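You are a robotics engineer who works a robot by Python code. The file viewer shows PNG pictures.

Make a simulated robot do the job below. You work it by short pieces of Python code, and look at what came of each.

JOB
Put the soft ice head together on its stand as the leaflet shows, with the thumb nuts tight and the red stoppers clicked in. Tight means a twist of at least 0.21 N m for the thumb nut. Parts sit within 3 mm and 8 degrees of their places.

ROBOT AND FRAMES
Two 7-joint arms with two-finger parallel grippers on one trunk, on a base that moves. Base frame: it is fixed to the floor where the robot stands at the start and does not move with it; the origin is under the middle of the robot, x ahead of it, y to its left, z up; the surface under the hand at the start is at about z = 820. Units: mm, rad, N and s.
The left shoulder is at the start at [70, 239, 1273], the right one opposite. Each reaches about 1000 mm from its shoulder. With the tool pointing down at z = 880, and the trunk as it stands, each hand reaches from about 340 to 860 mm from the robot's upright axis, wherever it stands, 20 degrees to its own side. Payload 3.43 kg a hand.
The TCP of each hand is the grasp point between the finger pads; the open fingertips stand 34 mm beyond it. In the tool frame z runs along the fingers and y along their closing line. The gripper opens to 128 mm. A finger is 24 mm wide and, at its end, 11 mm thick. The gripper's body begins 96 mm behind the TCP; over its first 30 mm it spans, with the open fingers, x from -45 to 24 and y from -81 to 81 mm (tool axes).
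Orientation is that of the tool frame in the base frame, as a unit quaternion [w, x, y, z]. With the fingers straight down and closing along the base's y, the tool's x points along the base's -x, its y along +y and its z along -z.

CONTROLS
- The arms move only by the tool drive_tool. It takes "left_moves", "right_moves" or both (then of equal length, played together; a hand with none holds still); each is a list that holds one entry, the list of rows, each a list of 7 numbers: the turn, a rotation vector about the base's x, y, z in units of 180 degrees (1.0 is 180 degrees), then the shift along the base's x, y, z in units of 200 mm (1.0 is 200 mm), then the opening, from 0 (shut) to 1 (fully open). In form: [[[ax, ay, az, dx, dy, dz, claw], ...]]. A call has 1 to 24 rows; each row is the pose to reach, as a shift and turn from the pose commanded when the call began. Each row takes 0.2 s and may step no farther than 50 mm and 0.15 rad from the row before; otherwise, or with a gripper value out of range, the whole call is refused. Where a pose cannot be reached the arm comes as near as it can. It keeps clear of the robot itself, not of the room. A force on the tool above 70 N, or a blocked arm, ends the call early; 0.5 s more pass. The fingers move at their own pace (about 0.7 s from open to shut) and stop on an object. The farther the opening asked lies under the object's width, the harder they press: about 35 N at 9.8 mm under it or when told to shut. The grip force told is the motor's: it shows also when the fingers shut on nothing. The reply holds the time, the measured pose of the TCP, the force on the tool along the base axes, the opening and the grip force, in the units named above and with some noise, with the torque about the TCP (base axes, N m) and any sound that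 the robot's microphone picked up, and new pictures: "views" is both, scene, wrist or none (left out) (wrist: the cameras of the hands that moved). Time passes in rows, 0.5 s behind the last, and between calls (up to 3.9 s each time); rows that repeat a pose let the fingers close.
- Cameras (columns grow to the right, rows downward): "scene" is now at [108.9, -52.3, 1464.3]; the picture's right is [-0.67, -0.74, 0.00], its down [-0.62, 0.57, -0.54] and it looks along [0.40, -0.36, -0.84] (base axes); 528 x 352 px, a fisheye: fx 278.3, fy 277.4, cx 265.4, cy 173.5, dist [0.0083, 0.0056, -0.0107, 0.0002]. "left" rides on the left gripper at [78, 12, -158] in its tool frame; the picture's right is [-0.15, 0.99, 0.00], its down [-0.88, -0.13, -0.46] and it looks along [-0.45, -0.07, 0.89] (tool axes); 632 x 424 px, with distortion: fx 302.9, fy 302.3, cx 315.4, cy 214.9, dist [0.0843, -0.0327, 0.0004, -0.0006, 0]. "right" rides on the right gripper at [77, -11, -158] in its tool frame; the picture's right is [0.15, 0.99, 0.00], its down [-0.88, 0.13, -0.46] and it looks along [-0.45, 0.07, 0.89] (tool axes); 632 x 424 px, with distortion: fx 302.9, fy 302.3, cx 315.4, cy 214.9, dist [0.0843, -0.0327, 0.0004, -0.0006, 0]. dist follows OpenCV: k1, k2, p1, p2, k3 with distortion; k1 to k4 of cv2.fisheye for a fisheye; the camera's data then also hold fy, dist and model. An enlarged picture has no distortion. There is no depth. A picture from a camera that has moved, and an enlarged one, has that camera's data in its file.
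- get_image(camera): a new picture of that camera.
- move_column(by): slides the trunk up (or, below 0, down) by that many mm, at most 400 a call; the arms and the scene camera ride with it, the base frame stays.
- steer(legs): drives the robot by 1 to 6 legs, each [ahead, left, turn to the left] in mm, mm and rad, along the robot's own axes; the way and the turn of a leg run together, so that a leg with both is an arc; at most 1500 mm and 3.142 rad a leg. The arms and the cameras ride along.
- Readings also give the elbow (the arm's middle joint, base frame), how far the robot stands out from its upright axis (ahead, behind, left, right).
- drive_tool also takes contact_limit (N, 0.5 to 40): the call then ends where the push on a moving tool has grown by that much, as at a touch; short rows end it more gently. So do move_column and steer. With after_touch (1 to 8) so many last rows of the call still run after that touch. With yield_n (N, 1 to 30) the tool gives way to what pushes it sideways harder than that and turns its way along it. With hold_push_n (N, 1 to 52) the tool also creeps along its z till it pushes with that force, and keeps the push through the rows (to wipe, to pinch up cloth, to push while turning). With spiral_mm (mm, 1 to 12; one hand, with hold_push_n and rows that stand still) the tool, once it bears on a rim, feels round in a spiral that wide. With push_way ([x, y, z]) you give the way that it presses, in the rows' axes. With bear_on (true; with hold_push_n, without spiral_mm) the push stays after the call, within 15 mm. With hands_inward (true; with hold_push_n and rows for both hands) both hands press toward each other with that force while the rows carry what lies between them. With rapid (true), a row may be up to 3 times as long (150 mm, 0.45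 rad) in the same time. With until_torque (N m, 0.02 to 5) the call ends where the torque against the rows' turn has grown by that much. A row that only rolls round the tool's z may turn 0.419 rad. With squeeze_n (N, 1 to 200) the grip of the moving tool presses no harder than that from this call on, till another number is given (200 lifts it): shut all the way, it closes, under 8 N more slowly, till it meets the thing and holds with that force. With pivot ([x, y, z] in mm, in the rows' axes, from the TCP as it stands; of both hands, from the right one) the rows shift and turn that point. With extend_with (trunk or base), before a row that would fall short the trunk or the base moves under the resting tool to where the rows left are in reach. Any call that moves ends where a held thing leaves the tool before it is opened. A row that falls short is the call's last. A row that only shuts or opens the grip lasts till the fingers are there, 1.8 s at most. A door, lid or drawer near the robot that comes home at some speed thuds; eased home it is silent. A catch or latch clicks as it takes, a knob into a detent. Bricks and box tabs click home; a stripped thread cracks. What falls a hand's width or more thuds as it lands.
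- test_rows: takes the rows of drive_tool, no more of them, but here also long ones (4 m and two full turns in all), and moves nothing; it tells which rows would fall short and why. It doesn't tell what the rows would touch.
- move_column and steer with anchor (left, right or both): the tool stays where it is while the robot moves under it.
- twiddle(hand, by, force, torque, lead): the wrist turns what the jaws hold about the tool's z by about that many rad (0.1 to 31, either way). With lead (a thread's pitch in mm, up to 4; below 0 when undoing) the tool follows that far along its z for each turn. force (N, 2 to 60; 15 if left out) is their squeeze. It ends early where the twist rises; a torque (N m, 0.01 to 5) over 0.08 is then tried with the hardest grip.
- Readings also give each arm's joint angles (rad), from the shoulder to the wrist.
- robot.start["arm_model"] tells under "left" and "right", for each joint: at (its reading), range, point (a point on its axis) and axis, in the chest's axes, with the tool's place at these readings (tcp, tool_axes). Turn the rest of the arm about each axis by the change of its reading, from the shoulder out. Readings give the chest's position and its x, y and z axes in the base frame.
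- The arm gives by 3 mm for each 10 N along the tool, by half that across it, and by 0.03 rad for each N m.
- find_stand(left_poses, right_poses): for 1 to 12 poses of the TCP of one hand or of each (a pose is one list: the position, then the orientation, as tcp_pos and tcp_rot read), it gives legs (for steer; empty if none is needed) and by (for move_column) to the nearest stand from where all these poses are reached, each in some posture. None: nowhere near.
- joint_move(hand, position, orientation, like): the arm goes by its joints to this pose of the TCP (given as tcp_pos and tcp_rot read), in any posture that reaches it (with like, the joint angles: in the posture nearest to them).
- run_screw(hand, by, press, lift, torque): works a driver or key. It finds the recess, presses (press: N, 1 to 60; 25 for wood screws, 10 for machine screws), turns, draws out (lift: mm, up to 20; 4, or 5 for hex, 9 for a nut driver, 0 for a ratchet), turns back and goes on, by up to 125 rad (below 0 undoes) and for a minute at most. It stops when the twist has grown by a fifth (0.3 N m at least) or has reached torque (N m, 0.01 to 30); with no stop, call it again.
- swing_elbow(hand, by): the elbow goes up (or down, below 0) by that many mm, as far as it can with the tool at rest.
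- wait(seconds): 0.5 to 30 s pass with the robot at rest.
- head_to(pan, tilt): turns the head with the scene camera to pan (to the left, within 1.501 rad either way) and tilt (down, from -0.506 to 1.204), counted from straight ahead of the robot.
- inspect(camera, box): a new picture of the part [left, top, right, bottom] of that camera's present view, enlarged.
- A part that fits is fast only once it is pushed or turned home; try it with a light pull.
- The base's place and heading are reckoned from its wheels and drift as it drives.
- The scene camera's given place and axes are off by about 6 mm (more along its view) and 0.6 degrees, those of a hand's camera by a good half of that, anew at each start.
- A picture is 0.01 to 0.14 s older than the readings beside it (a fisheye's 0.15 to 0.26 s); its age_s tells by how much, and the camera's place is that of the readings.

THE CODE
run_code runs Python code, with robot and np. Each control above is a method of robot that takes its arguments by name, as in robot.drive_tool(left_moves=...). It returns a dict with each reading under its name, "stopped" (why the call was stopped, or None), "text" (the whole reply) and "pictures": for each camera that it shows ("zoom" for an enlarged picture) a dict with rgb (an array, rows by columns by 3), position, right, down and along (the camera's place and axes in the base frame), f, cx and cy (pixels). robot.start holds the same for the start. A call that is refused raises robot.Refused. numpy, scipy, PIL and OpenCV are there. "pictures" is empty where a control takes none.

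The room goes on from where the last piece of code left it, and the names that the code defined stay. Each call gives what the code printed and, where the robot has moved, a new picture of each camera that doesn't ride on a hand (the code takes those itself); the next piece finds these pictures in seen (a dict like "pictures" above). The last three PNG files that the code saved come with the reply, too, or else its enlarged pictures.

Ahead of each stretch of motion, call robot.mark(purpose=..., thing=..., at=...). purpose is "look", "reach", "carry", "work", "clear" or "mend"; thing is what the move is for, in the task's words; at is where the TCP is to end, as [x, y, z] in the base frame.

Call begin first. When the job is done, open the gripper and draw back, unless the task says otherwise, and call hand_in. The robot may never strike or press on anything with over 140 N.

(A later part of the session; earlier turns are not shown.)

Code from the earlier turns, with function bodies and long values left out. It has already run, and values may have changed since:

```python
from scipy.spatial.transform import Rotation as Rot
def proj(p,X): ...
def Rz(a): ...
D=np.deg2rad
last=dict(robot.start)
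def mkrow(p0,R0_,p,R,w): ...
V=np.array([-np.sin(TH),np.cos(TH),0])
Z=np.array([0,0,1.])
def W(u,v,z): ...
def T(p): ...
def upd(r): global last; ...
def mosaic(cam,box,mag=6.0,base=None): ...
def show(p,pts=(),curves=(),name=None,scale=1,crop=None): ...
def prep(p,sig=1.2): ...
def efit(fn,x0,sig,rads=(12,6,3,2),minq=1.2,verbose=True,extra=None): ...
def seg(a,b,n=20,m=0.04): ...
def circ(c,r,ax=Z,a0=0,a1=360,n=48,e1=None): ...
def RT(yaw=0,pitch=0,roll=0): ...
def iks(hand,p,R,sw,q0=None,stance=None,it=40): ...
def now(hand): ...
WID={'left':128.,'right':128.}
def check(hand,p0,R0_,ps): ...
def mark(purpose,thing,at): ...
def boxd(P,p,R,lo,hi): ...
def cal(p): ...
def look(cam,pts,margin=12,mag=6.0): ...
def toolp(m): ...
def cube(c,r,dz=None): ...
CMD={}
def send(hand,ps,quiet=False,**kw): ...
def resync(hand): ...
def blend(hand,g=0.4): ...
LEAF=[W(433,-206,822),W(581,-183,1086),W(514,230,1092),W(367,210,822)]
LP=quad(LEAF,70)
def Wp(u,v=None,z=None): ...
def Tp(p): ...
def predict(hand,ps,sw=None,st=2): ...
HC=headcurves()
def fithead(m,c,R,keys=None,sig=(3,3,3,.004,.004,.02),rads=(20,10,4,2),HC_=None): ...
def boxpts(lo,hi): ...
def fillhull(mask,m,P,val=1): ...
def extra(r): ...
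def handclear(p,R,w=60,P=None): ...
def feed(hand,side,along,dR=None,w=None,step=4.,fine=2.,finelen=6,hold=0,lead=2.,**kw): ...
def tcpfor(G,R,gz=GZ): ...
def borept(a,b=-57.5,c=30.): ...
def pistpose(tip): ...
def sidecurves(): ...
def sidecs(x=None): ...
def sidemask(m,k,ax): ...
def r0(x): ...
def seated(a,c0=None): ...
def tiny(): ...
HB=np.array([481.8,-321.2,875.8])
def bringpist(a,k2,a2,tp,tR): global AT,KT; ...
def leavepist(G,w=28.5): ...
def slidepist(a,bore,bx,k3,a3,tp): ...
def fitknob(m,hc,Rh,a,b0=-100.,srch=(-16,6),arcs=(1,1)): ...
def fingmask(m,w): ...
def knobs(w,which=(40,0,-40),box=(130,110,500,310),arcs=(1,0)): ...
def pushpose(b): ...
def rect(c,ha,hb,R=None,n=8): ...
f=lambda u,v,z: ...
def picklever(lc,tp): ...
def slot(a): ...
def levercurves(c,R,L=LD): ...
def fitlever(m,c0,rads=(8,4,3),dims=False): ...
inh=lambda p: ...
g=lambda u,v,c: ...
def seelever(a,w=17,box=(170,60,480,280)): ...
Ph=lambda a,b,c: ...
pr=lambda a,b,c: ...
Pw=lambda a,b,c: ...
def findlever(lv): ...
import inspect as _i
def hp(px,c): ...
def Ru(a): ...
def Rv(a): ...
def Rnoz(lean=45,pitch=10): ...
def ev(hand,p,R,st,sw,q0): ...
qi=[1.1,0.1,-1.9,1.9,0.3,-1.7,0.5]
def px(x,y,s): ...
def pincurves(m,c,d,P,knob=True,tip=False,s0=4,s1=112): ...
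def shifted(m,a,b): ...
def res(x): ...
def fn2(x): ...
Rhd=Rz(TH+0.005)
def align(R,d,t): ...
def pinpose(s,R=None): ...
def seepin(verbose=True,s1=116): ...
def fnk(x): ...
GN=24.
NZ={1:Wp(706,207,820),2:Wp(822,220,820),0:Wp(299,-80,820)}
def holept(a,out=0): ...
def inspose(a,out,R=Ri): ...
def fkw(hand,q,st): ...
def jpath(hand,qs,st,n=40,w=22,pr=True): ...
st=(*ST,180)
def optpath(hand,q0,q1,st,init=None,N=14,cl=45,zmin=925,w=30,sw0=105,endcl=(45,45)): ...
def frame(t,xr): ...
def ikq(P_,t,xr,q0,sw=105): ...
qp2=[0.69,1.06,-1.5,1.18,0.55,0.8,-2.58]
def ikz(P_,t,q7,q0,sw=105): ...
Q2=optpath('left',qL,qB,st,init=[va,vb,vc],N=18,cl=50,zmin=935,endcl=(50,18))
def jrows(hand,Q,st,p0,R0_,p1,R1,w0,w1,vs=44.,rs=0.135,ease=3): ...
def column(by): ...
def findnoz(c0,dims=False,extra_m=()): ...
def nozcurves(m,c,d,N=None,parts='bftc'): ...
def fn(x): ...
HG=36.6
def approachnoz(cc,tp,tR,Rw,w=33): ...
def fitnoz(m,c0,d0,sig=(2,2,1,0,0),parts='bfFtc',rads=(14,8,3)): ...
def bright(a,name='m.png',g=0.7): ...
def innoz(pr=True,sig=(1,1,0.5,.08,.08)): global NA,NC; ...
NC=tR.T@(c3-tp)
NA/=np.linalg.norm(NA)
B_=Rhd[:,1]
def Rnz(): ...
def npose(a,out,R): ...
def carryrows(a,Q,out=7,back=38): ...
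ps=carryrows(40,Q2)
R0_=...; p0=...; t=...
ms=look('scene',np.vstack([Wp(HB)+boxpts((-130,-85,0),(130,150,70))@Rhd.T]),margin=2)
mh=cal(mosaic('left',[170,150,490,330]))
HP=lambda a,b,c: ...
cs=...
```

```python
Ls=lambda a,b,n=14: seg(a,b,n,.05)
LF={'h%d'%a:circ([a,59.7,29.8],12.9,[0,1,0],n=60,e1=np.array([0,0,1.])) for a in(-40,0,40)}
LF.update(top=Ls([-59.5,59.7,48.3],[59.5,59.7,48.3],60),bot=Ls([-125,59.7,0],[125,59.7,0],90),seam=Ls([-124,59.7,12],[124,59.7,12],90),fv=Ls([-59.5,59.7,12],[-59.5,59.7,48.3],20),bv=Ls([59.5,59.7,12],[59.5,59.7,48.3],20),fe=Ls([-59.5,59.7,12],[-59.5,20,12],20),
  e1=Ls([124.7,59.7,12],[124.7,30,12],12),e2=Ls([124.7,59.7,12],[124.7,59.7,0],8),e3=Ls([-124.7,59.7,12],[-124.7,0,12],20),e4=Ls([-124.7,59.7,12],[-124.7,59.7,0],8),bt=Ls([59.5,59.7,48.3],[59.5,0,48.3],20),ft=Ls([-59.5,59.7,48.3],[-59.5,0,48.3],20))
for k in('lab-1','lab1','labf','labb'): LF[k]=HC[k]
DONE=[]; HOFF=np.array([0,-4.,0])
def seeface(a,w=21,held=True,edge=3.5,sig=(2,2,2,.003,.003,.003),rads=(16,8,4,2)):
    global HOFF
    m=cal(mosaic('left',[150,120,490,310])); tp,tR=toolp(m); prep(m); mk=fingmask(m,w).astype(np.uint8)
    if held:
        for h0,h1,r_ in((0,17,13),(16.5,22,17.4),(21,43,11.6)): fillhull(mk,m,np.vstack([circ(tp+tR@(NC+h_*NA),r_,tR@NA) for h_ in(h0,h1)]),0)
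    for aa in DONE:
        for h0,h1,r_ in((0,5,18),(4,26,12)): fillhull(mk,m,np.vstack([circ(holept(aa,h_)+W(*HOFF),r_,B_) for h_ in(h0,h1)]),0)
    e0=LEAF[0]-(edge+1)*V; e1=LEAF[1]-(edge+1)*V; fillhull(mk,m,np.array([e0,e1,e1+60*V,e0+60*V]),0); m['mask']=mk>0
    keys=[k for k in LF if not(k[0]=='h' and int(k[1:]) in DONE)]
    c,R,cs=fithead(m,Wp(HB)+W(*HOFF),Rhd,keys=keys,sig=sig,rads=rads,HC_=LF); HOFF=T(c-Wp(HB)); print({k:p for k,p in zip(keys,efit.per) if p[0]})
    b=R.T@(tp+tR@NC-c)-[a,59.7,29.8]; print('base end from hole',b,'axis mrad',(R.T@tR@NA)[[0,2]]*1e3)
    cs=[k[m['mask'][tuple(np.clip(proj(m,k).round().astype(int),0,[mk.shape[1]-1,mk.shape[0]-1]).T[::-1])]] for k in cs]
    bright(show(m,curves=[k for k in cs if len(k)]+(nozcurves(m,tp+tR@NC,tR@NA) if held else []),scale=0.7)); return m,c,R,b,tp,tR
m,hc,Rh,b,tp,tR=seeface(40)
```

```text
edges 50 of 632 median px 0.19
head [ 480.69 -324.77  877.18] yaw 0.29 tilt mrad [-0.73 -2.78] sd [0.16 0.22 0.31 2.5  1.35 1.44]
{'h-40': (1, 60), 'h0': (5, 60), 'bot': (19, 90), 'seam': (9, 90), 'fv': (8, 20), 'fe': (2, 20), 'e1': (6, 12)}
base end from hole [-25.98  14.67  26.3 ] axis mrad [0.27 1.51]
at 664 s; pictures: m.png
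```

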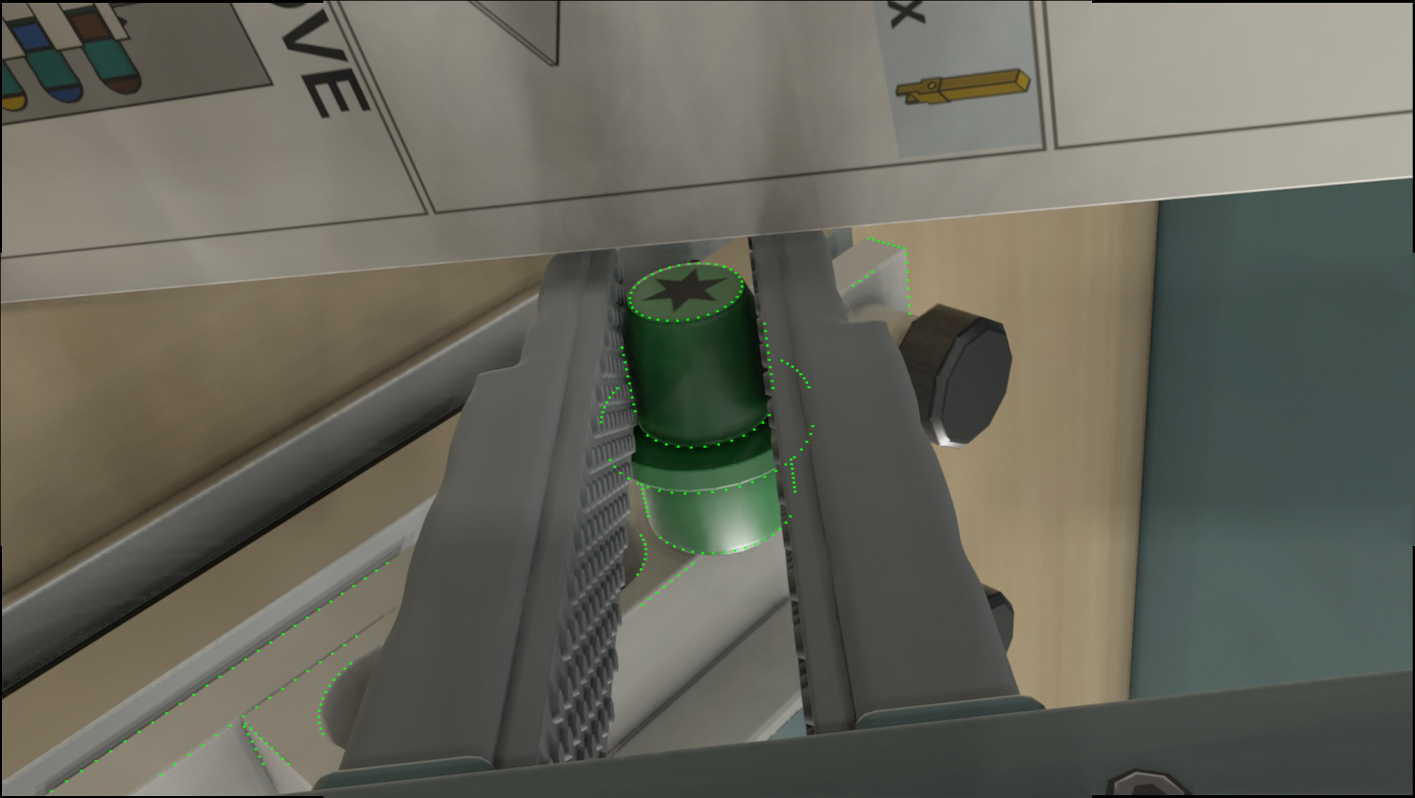

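```python
p0,R0_=CMD['left']; dl=Rh@(np.array([0,4.,0])-b)
ps=[(p0+Rh@np.array([f*(-b[0]),g*(4-b[1]),f*(-b[2])]),R0_,8) for f,g in((0.06,0.25),(0.22,0.55),(0.45,0.75),(0.68,0.87),(0.86,0.95),(0.97,1),(1,1))]
r=send('left',ps,contact_limit=4); print(r['stopped'])
m,hc,Rh,b,tp,tR=seeface(40)
```

```text
left t=666.1 tcp [ 505.5 -221.8  922.1] F [0.  0.  0.2] M [0.01 0.01 0.  ] w 20.3 g 34.8
None
edges 38 of 632 median px 0.11
head [ 482.16 -324.78  876.45] yaw 0.26 tilt mrad [1.42 0.1 ] sd [0.34 0.35 0.46 2.34 1.4  1.74]
{'h0': (1, 60), 'h40': (13, 60), 'top': (3, 60), 'bot': (13, 90), 'seam': (3, 90), 'e1': (5, 12)}
base end from hole [-0.46  3.95  0.81] axis mrad [-0.72  3.77]
at 666 s; pictures: scene, m.png
```

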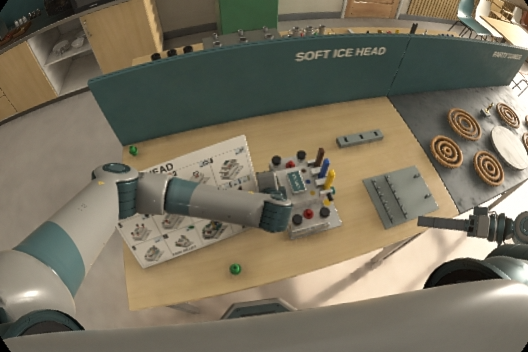

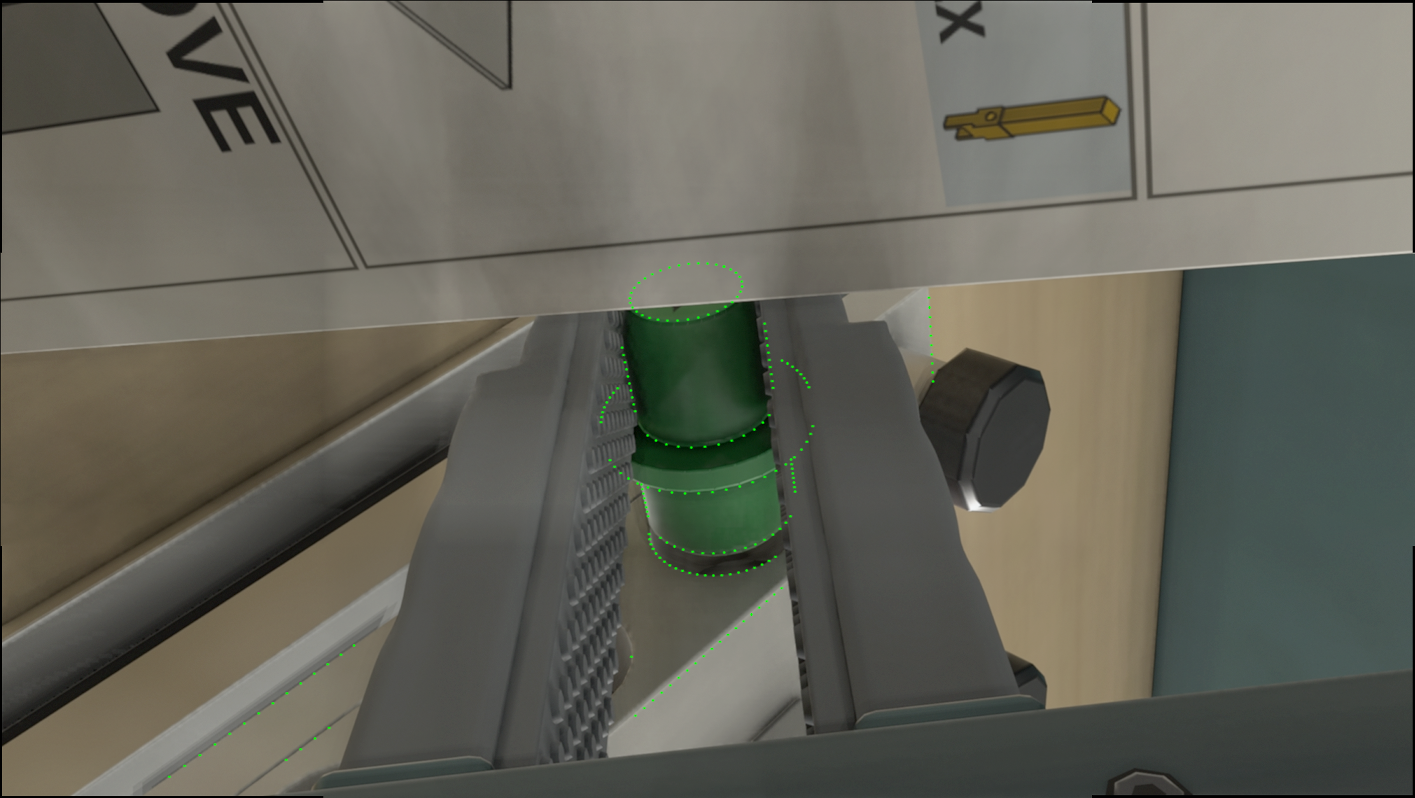

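```python
mark('work','green nozzle',now('left')[0]-20.7*B_)
r=feed('left',Rh@[0.35,0,-0.65],-23*Rh[:,1],step=2.5,fine=1.5,finelen=6,lead=1.5,contact_limit=4); print(r['stopped']); extra(r)
m,hc,Rh,b,tp,tR=seeface(40)
```

```text
left t=669.0 tcp [ 506.3 -242.3  920.5] F [-0.6  4.2  1.2] M [ 0.05 -0.02  0.12] w 20.3 g 35.6
   at [ 506.2 -244.3  921.8]
None
["left joints allow a turn about the tool's z of: [4.014, -3.316]"]
edges 57 of 632 median px 0.13
head [ 481.42 -325.    876.66] yaw 0.26 tilt mrad [ 1.12 -1.38] sd [0.24 0.26 0.41 2.21 1.91 1.53]
{'h-40': (7, 60), 'bot': (23, 90), 'seam': (19, 90), 'e1': (5, 12), 'e2': (3, 8)}
base end from hole [  0.32 -16.78  -0.11] axis mrad [-4.31  4.17]
at 669 s; pictures: scene, m.png
```

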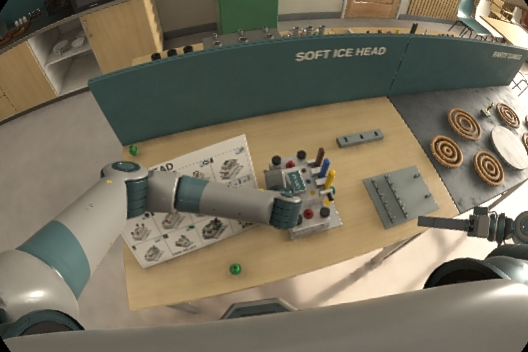

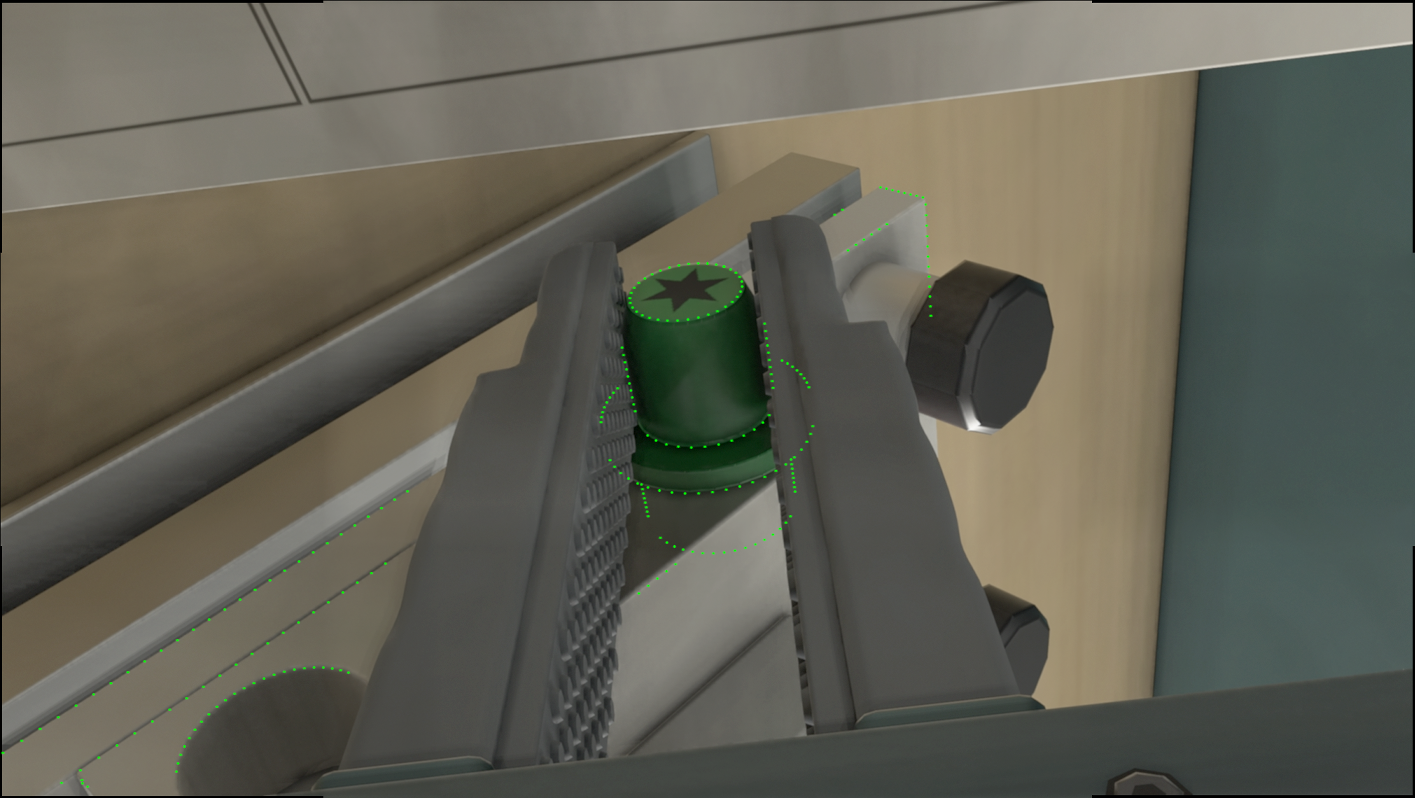

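```python
last.pop('heard',None)
r=send('left',[(*CMD['left'],8)]*5,hold_push_n=12,push_way=[float(v) for v in -Rh[:,1]]); extra(r); print(r.get('heard'),T(r['left_ft_force']))
m,hc,Rh,b,tp,tR=seeface(40)
r=upd(robot.wait(seconds=0.5)) if False else r
```

```text
left t=670.2 tcp [ 506.1 -242.5  920.5] F [-1.8 12.9  3.3] M [ 0.04 -0.06  0.18] w 20.3 g 35.0
["left joints allow a turn about the tool's z of: [4.014, -3.142]"]
None [-1.82 12.88  3.3 ]
edges 58 of 632 median px 0.17
head [ 480.89 -324.83  877.27] yaw 0.23 tilt mrad [ 2.03 -1.81] sd [0.16 0.2  0.32 2.15 1.73 1.4 ]
{'h-40': (8, 60), 'bot': (20, 90), 'seam': (17, 90), 'fv': (1, 20), 'fe': (1, 20), 'e1': (6, 12), 'e2': (5, 8)}
base end from hole [  0.51 -16.99  -0.32] axis mrad [-8.84  6.34]
at 670 s; pictures: scene, m.png
```

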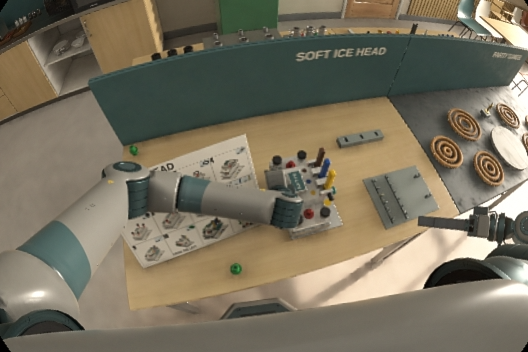

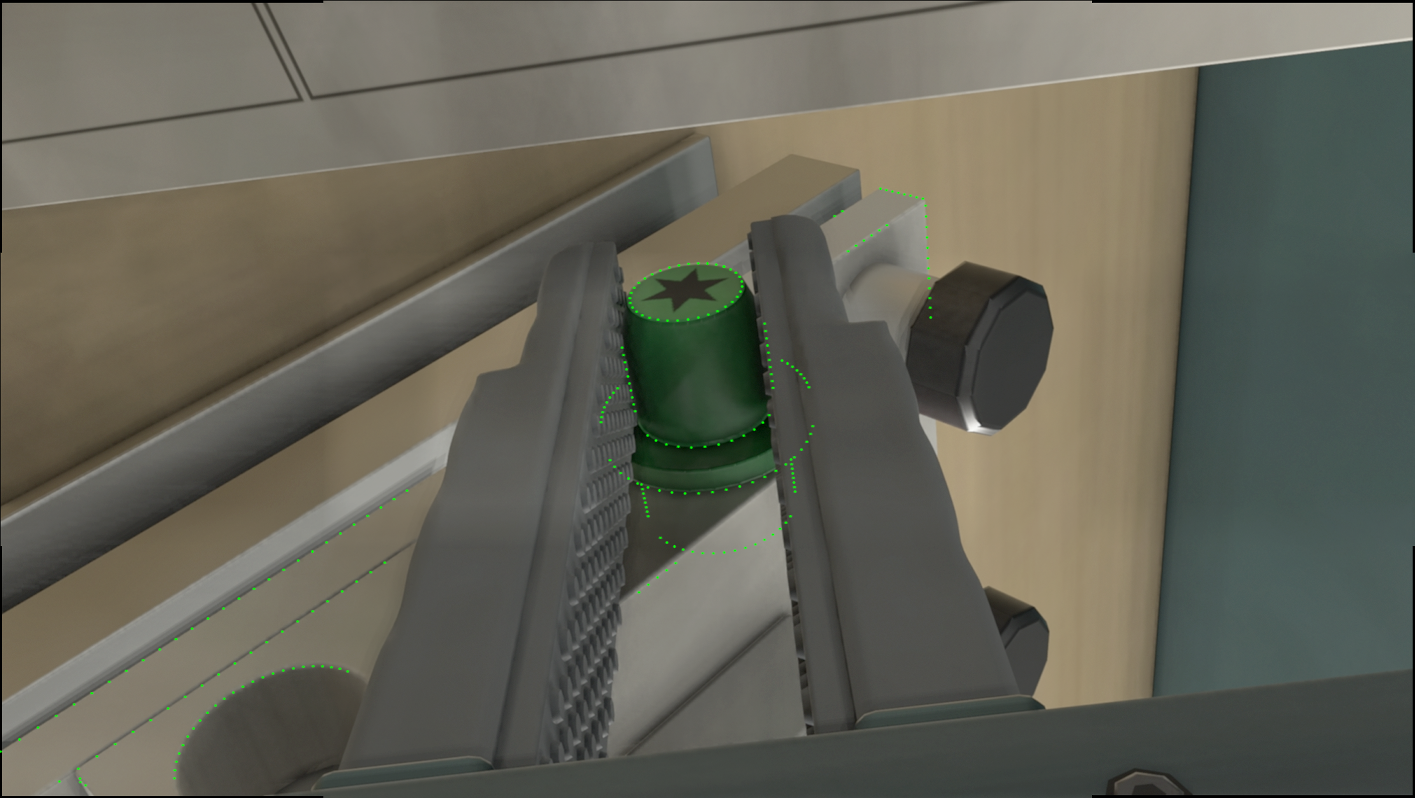

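```python
DONE.append(40); HO1=HOFF.copy()
NZ[2]=Wp(821,219,819); Rp2=RT(138,-80); DZ=185
hov2=tcpfor(NZ[2]+HG*Z,Rp2,GN+55)
qA2=iks('left',hov2+DZ*Z,Rp2,D(95),qp2,st)[0]; qL2=iks('left',tcpfor(NZ[2]+HG*Z,Rp2,GN)+DZ*Z,Rp2,D(95),qp2,st)[0]; print(qA2,qL2)
p0,R0_=CMD['left']; pb=p0-70*R0_[:,2]+3*V
qB2=iks('left',pb,R0_,D(100),qi,st)[0]
Q3=optpath('left',qB2,qA2,st,init=list(Q2[::-1][2:-2:2]),N=18,cl=50,zmin=935,endcl=(22,50),w=34); o3=jpath('left',Q3,st,n=60,w=34)
ps0=[(p0,R0_,29)]*2+[(p0+1.5*V-d_*R0_[:,2],R0_,29) for d_ in(2,10,26)]+[(p0+2.5*V-50*R0_[:,2],R0_,29)]
ps=ps0+jrows('left',Q3,st,pb,R0_,hov2+DZ*Z,Rp2,29,42,ease=2)[1:]
for i,(p,R,w) in enumerate(ps):
    pp,RR=(p0,R0_) if i==0 else ps[i-1][:2]
    print(i,Tp(p).round(),'%.0f %.3f'%(np.linalg.norm(p-pp),Rot.from_matrix(R@RR.T).magnitude()),{k:int(v) for k,v in handclear(p+4*V,R,w).items()})
print(check('left',p0,R0_,ps)); tiny()
```

```text
[ 0.84  1.02 -1.42  1.14  0.48  0.6  -2.39] [ 0.92  0.9  -1.49  1.01  0.5   0.6  -2.38]
{'upper': 81, 'fore': 91, 'fing': 32, 'body': 49, 'cam': 53, 'wrist': 78} (0.28, 4)
   [ 457. -235.  971.] [ 0.7  -0.12 -0.7 ] elb [ 448.   76. 1233.] [ 1.07  0.01 -2.02  1.86  0.23 -1.69  0.58] 34 98
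   [ 382. -175.  943.] [ 0.38 -0.15 -0.91] elb [ 447.  156. 1223.] [ 1.04  0.2  -1.95  2.06  0.46 -1.52  0.26] 49 82
   [356. -71. 935.] [ 0.12 -0.09 -0.99] elb [ 433.  265. 1234.] [ 1.02  0.46 -1.89  2.18  0.69 -1.4  -0.07] 54 97
   [343.  50. 935.] [-0.07 -0.03 -1.  ] elb [ 389.  379. 1264.] [ 1.01  0.76 -1.84  2.23  0.9  -1.32 -0.42] 51 127
   [323. 172. 935.] [-0.22 -0.   -0.98] elb [ 317.  473. 1308.] [ 0.97  1.05 -1.81  2.22  1.07 -1.23 -0.78] 53 105
   [346. 275. 935.] [-0.18 -0.05 -0.98] elb [ 245.  528. 1356.] [ 0.94  1.29 -1.75  2.11  1.16 -1.07 -1.17] 49 97
   [456. 329. 935.] [ 0.14 -0.14 -0.98] elb [ 224.  540. 1373.] [ 0.92  1.36 -1.67  1.93  1.1  -0.76 -1.52] 49 115
   [577. 344. 949.] [ 0.47 -0.22 -0.85] elb [ 237.  532. 1360.] [ 0.9   1.31 -1.61  1.73  0.97 -0.41 -1.78] 66 123
   [678. 333. 984.] [ 0.7  -0.35 -0.62] elb [ 263.  515. 1336.] [ 0.87  1.22 -1.54  1.53  0.8  -0.05 -2.01] 90 129
   [ 741.  303. 1026.] [ 0.78 -0.51 -0.36] elb [ 291.  490. 1308.] [ 0.85  1.11 -1.48  1.31  0.63  0.31 -2.22] 118 139
   [ 763.  271. 1054.] [ 0.73 -0.66 -0.17] elb [ 313.  465. 1285.] [ 0.84  1.02 -1.42  1.14  0.48  0.6  -2.39] 133 147
0 [ 507. -247.  921.] 0 0.000 {'fing': 30, 'body': 58, 'cam': 86, 'wrist': 85}
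1 [ 507. -247.  921.] 0 0.000 {'fing': 30, 'body': 58, 'cam': 86, 'wrist': 85}
2 [ 505. -245.  923.] 3 0.000 {'fing': 28, 'body': 59, 'cam': 87, 'wrist': 87}
3 [ 500. -244.  928.] 8 0.000 {'fing': 28, 'body': 66, 'cam': 95, 'wrist': 94}
4 [ 488. -242.  940.] 16 0.000 {'fing': 28, 'body': 81, 'cam': 110, 'wrist': 109}
5 [ 472. -238.  956.] 24 0.000 {'fing': 28, 'body': 103, 'cam': 132, 'wrist': 131}
6 [ 434. -225.  960.] 40 0.134 {'fing': 30, 'body': 126, 'cam': 152, 'wrist': 157}
7 [ 410. -211.  952.] 29 0.134 {'fing': 37, 'body': 129, 'cam': 151, 'wrist': 163}
8 [ 390. -189.  946.] 31 0.134 {'fing': 46, 'body': 129, 'cam': 146, 'wrist': 164}
9 [ 374. -156.  940.] 36 0.134 {'fing': 52, 'body': 124, 'cam': 136, 'wrist': 160}
10 [ 363. -115.  937.] 43 0.129 {'fing': 55, 'body': 115, 'cam': 123, 'wrist': 151}
11 [356. -72. 935.] 44 0.106 {'fing': 54, 'body': 105, 'cam': 108, 'wrist': 140}
12 [352. -29. 935.] 44 0.089 {'fing': 52, 'body': 95, 'cam': 94, 'wrist': 128}
13 [347.  15. 935.] 44 0.077 {'fing': 51, 'body': 85, 'cam': 81, 'wrist': 117}
14 [341.  58. 935.] 44 0.068 {'fing': 51, 'body': 77, 'cam': 70, 'wrist': 107}
15 [334. 101. 935.] 44 0.061 {'fing': 52, 'body': 71, 'cam': 61, 'wrist': 99}
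16 [327. 144. 935.] 44 0.053 {'fing': 53, 'body': 66, 'cam': 53, 'wrist': 92}
17 [321. 188. 936.] 44 0.039 {'fing': 53, 'body': 61, 'cam': 60, 'wrist': 85}
18 [323. 231. 936.] 44 0.021 {'fing': 48, 'body': 53, 'cam': 82, 'wrist': 79}
19 [342. 270. 935.] 43 0.060 {'fing': 51, 'body': 56, 'cam': 97, 'wrist': 81}
20 [375. 298. 935.] 43 0.109 {'fing': 53, 'body': 59, 'cam': 108, 'wrist': 85}
21 [414. 316. 935.] 43 0.133 {'fing': 66, 'body': 56, 'cam': 116, 'wrist': 87}
22 [452. 328. 935.] 40 0.134 {'fing': 79, 'body': 52, 'cam': 122, 'wrist': 89}
23 [488. 336. 937.] 37 0.134 {'fing': 90, 'body': 53, 'cam': 128, 'wrist': 92}
24 [523. 341. 940.] 36 0.134 {'fing': 99, 'body': 58, 'cam': 133, 'wrist': 94}
25 [556. 344. 945.] 34 0.134 {'fing': 106, 'body': 65, 'cam': 138, 'wrist': 97}
26 [588. 344. 952.] 32 0.134 {'fing': 114, 'body': 72, 'cam': 143, 'wrist': 100}
27 [617. 343. 960.] 31 0.134 {'fing': 121, 'body': 79, 'cam': 148, 'wrist': 104}
28 [644. 340. 969.] 29 0.134 {'fing': 128, 'body': 85, 'cam': 153, 'wrist': 109}
29 [669. 335. 979.] 27 0.134 {'fing': 135, 'body': 91, 'cam': 158, 'wrist': 114}
30 [691. 329. 990.] 25 0.134 {'fing': 142, 'body': 98, 'cam': 162, 'wrist': 119}
31 [ 711.  322. 1002.] 24 0.134 {'fing': 149, 'body': 105, 'cam': 165, 'wrist': 124}
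32 [ 727.  313. 1013.] 22 0.134 {'fing': 155, 'body': 112, 'cam': 167, 'wrist': 129}
33 [ 741.  304. 1025.] 20 0.134 {'fing': 161, 'body': 120, 'cam': 168, 'wrist': 134}
34 [ 751.  293. 1036.] 18 0.134 {'fing': 165, 'body': 128, 'cam': 169, 'wrist': 138}
35 [ 759.  282. 1046.] 17 0.134 {'fing': 169, 'body': 133, 'cam': 169, 'wrist': 142}
36 [ 762.  275. 1052.] 10 0.089 {'fing': 171, 'body': 135, 'cam': 169, 'wrist': 144}
37 [ 763.  271. 1054.] 5 0.045 {'fing': 171, 'body': 136, 'cam': 169, 'wrist': 145}
every row is in reach
at 670 s; pictures: scene, none.png
```

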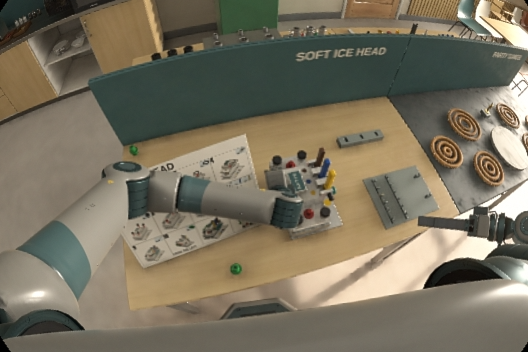

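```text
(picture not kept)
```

```python
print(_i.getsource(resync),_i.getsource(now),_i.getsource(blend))
for k in range(4):
    g=robot.get_image(camera='left'); print(Tp(now('left')[0]),[g.get(k_) for k_ in('left_tcp_pos','left_ft_force')])
print(Tp(CMD['left'][0]),Tp(tp)); tiny()
```

```text
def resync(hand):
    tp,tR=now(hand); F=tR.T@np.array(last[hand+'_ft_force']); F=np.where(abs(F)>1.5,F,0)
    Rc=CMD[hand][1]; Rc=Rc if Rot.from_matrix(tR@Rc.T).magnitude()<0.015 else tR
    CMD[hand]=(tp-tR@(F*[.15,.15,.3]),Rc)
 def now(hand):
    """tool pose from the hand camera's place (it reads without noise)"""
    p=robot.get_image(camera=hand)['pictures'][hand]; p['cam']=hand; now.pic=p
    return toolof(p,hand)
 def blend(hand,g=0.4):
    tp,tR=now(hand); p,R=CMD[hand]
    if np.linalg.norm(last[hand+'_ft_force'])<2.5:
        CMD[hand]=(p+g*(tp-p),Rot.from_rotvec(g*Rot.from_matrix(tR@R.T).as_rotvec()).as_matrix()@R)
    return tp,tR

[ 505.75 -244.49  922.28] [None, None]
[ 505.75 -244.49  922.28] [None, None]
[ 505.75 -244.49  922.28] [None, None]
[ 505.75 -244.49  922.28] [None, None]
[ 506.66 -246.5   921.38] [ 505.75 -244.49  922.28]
at 670 s; pictures: none.png
```

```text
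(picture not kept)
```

```python
ps0=[(p0,R0_,29)]*2+[(p0+2.8*V-d_*R0_[:,2],R0_,29) for d_ in(1.5,10,26,50)]
ps=ps0+ps[6:]
mark('clear','green nozzle',ps[5][0])
r=send('left',ps[:19]); print(r['left_joint angles'],Tp(r['left_elbow']))
mark('reach','green nozzle',tcpfor(NZ[2]+HG*Z,Rp2,GN))
p0,R0_=CMD['left']; t=robot.test_rows(left_moves=[[mkrow(p0,R0_,*x) for x in ps[19:]]])['text']; print(t)
ms=look('scene',Wp(HB)+boxpts((-70,20,0),(70,100,60))@Rhd.T,margin=2); show(ms,name='z.png',scale=2)
if 'every row' in t and not r['stopped']:
    r=send('left',ps[19:]); print(r['left_joint angles'],Tp(r['left_elbow']))
    ms=look('scene',cube(NZ[2]+20*Z,30,1),margin=2); prep(ms)
    c2,d2,cs=fitnoz(ms,NZ[2],Z,(4,4,0,0,0),rads=(10,5,3)); print(Tp(c2)); bright(show(ms,curves=cs,scale=2))
```

```text
left t=676.2 tcp [323.8 229.4 935.1] F [-0.6  0.4 -0.1] M [ 0.01  0.01 -0.01] w 34.3 g 0.1
[1.201, 1.138, -2.1, 2.166, 1.136, -1.044, -0.92] [ 310.29  496.84 1364.4 ]
every row is in reach
left t=681.2 tcp [ 761.8  269.3 1053.4] F [ 0.4 -0.   1. ] M [-0.02 -0.06  0.02] w 41.8 g 0.1
[0.602, 0.96, -0.969, 1.141, 0.005, 0.552, -2.11] [ 285.77  458.98 1244.1 ]
edges 114 of 160 median px 0.22
[2.86 3.62 0.   0.   0.  ] [(10, 16), (6, 8), (7, 8), (14, 22), (7, 8), (8, 8), (12, 22), (6, 10), (10, 10), (9, 12), (25, 36)]
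[823.86 222.62 819.  ]
at 681 s; pictures: scene, z.png, m.png
```

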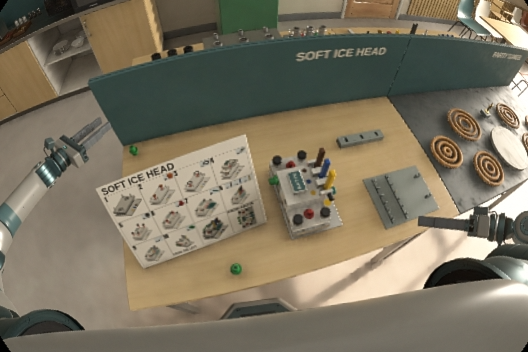

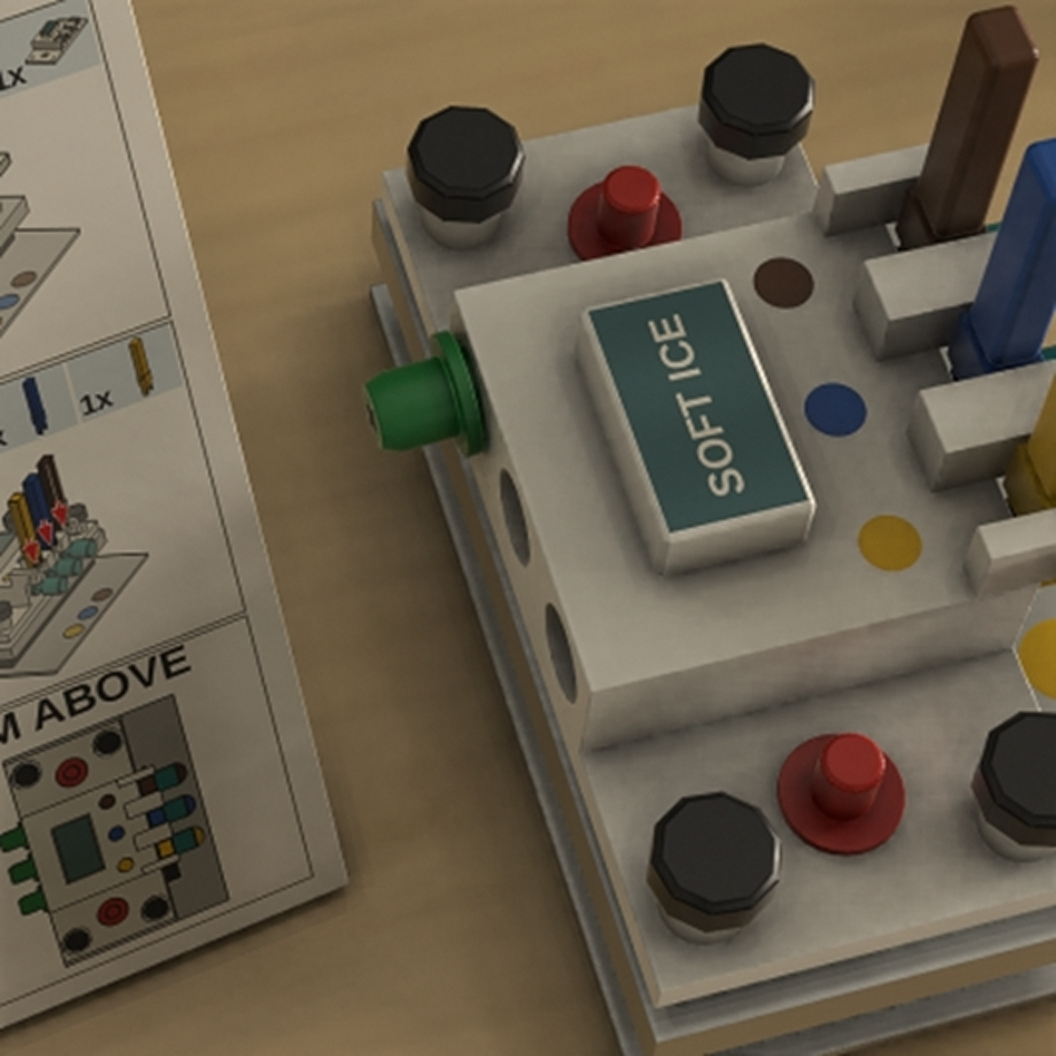

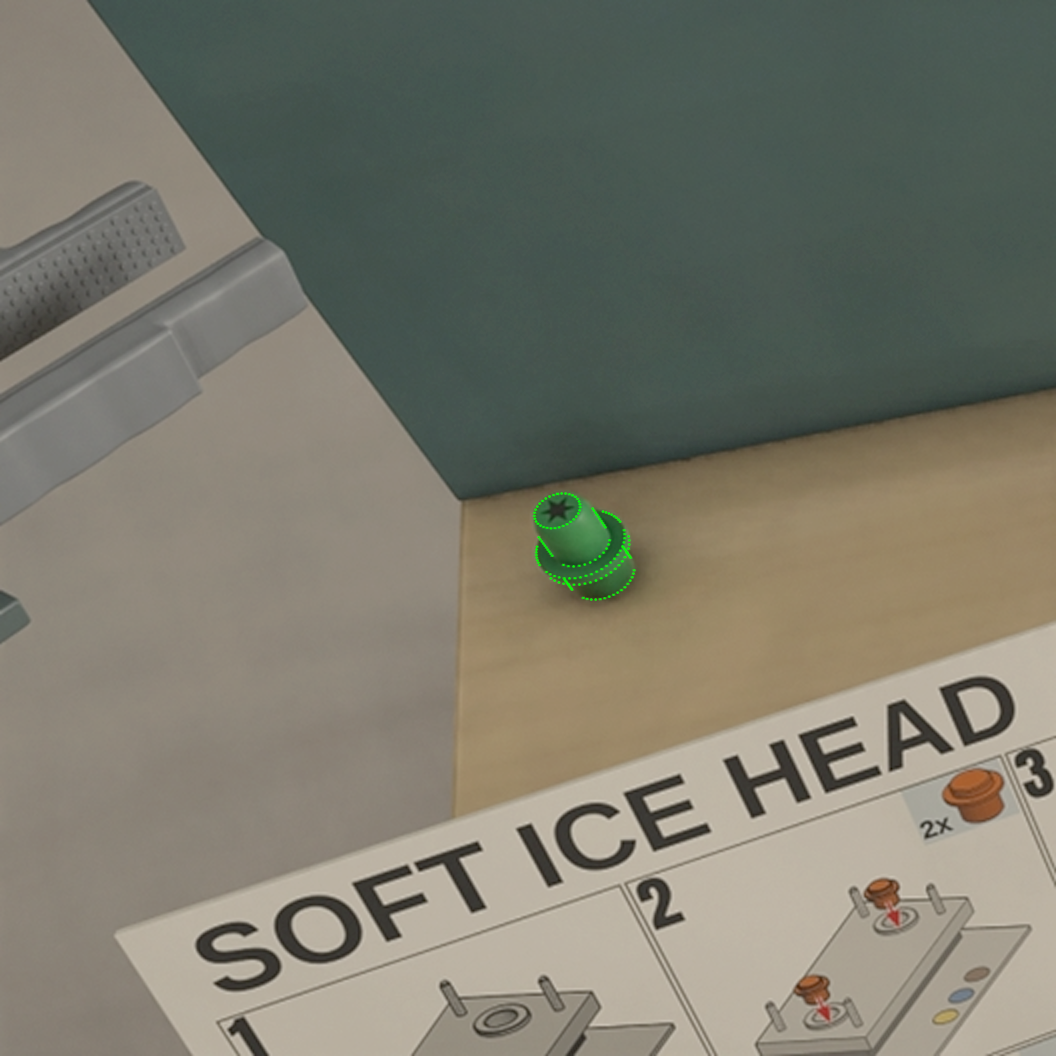

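```python
r=column(-184)
def findnoz(c0):
    m=look('left',cube(c0+20*Z,30,2),margin=8); tp,tR=toolp(m); m['mask']=fingmask(m,WID['left'])
    c,d,cs=fitnoz(m,c0,Z,(5,5,0.7,0,0),rads=(40,24,12,6,3)); print('nozzle',Tp(c),'grip point in tool',tR.T@(c+HG*Z-tp),'axis in tool',tR.T@Z)
    bright(show(m,curves=cs,scale=1.2)); return c,tp,tR
c,tp,tR=findnoz(Wp(821,219,818.6))
```

```text
left t=684.1 tcp [763.4 271.  871.3] F [-0.1  0.1 -0.4] M [ 0.04 -0.04  0.02] w 41.8 g 0.1
right t=684.1 tcp [ 206.1 -560.3  903.3] F [ 0.7 -0.3  0.9] M [-0.07  0.04 -0.04] w 40.3 g 0.0
None [-751.0, 189.0]
edges 89 of 160 median px 0.39
[-0.9   1.63  0.97  0.    0.  ] [(3, 16), (4, 8), (4, 8), (9, 22), (7, 8), (5, 8), (10, 22), (5, 10), (9, 10), (10, 12), (23, 36)]
nozzle [820.1  220.63 819.57] grip point in tool [-1.21 -2.79 77.98] axis in tool [ 0.98 -0.   -0.17]
at 684 s; pictures: scene, m.png
```

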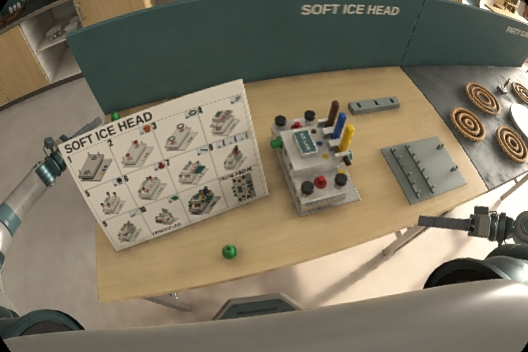

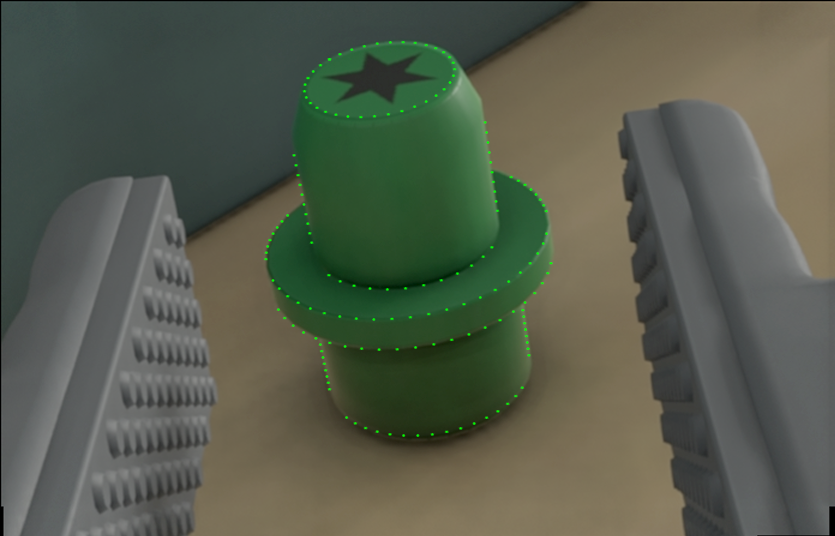

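```python
r=approachnoz(c+1.2*Z,tp,tR,Rp2)
m=look('left',cube(c+20*Z,26,2),margin=6); tp,tR=toolp(m); m['mask']=fingmask(m,33)
c2,d2,cs=fitnoz(m,c,Z); print(Tp(c2),'grip point in tool',tR.T@(c2+HG*Z-tp),tR.T@Z)
bright(show(m,curves=cs,scale=1.2))
```

```text
[-0.05 -2.93 53.77]
left t=685.7 tcp [804.7 237.5 859.7] F [-0.   0.4 -0.7] M [-0.01 -0.01  0.02] w 33.6 g 0.1
edges 65 of 160 median px 0.43
[-0.17 -0.14  0.79  0.    0.  ] [(7, 16), (4, 8), (3, 8), (6, 22), (3, 8), (2, 8), (10, 22), (5, 10), (3, 10), (5, 12), (17, 36)]
[819.93 220.49 820.36] grip point in tool [ 0.54 -0.34 23.1 ] [ 0.98  0.   -0.18]
at 686 s; pictures: scene, m.png
```

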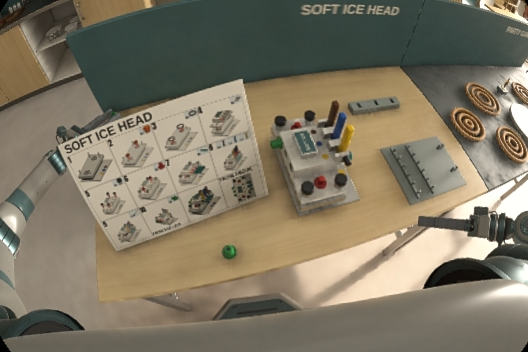

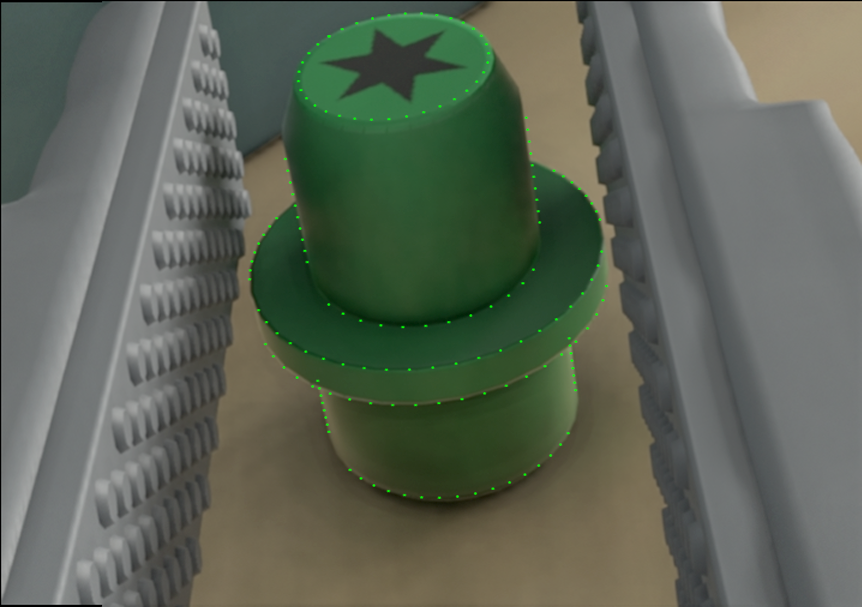

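```python
p0,R0_=CMD['left']; q=p0+1.5*Z
r=send('left',[(q,R0_,33),(q,R0_,33),(q,R0_,8),(q,R0_,8)])
NC=tR.T@(c2-1.2*Z-tp); NA=tR.T@Z
if 19<r['left_gripper_width']<23 and r['left_grasp_force']>25:
    mark('carry','green nozzle',inspose(0,-16.8))
    r=column(184)
    m,cs=innoz(); m,cs=innoz(); bright(show(m,curves=cs,scale=1.5)); print(r['left_joint angles'])
else: tiny()
```

```text
left t=687.3 tcp [803.5 237.2 861.8] F [-0.6 -0.7 -0.5] M [-0.02 -0.02 -0.01] w 20.2 g 35.2
left t=690.0 tcp [ 804.7  235.5 1044.7] F [ 0.9  0.4 -0.3] M [ 0.01 -0.02  0.02] w 20.2 g 35.1
right t=690.0 tcp [ 208.1 -560.1 1085.6] F [ 0.2  0.2 -0.6] M [-0.04  0.05  0.02] w 40.3 g 0.1
None [-935.0, 5.0]
edges 47 of 160 median px 0.32
[-0.36  0.36 -0.27 -0.01 -0.  ] [0.12 0.07 0.23 0.   0.  ] [(8, 16), (5, 8), (0, 8), (7, 22), (0, 8), (0, 8), (6, 22), (0, 10), (0, 10), (7, 12), (14, 36)]
grip pt [-1.    0.02 23.04] axis [ 984.14   -5.03 -177.31] base [-37.02   0.21  29.53]
edges 54 of 160 median px 0.25
[-0.03 -0.11  0.07 -0.   -0.  ] [0.11 0.07 0.21 0.   0.  ] [(9, 16), (5, 8), (0, 8), (8, 22), (0, 8), (0, 8), (10, 22), (0, 10), (0, 10), (7, 12), (15, 36)]
grip pt [-1.03 -0.08 23.11] axis [ 983.8    -8.   -179.08] base [-37.04   0.21  29.66]
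[0.712, 0.84, -1.028, 0.984, -0.054, 0.579, -2.065]
at 690 s; pictures: scene, m.png
```

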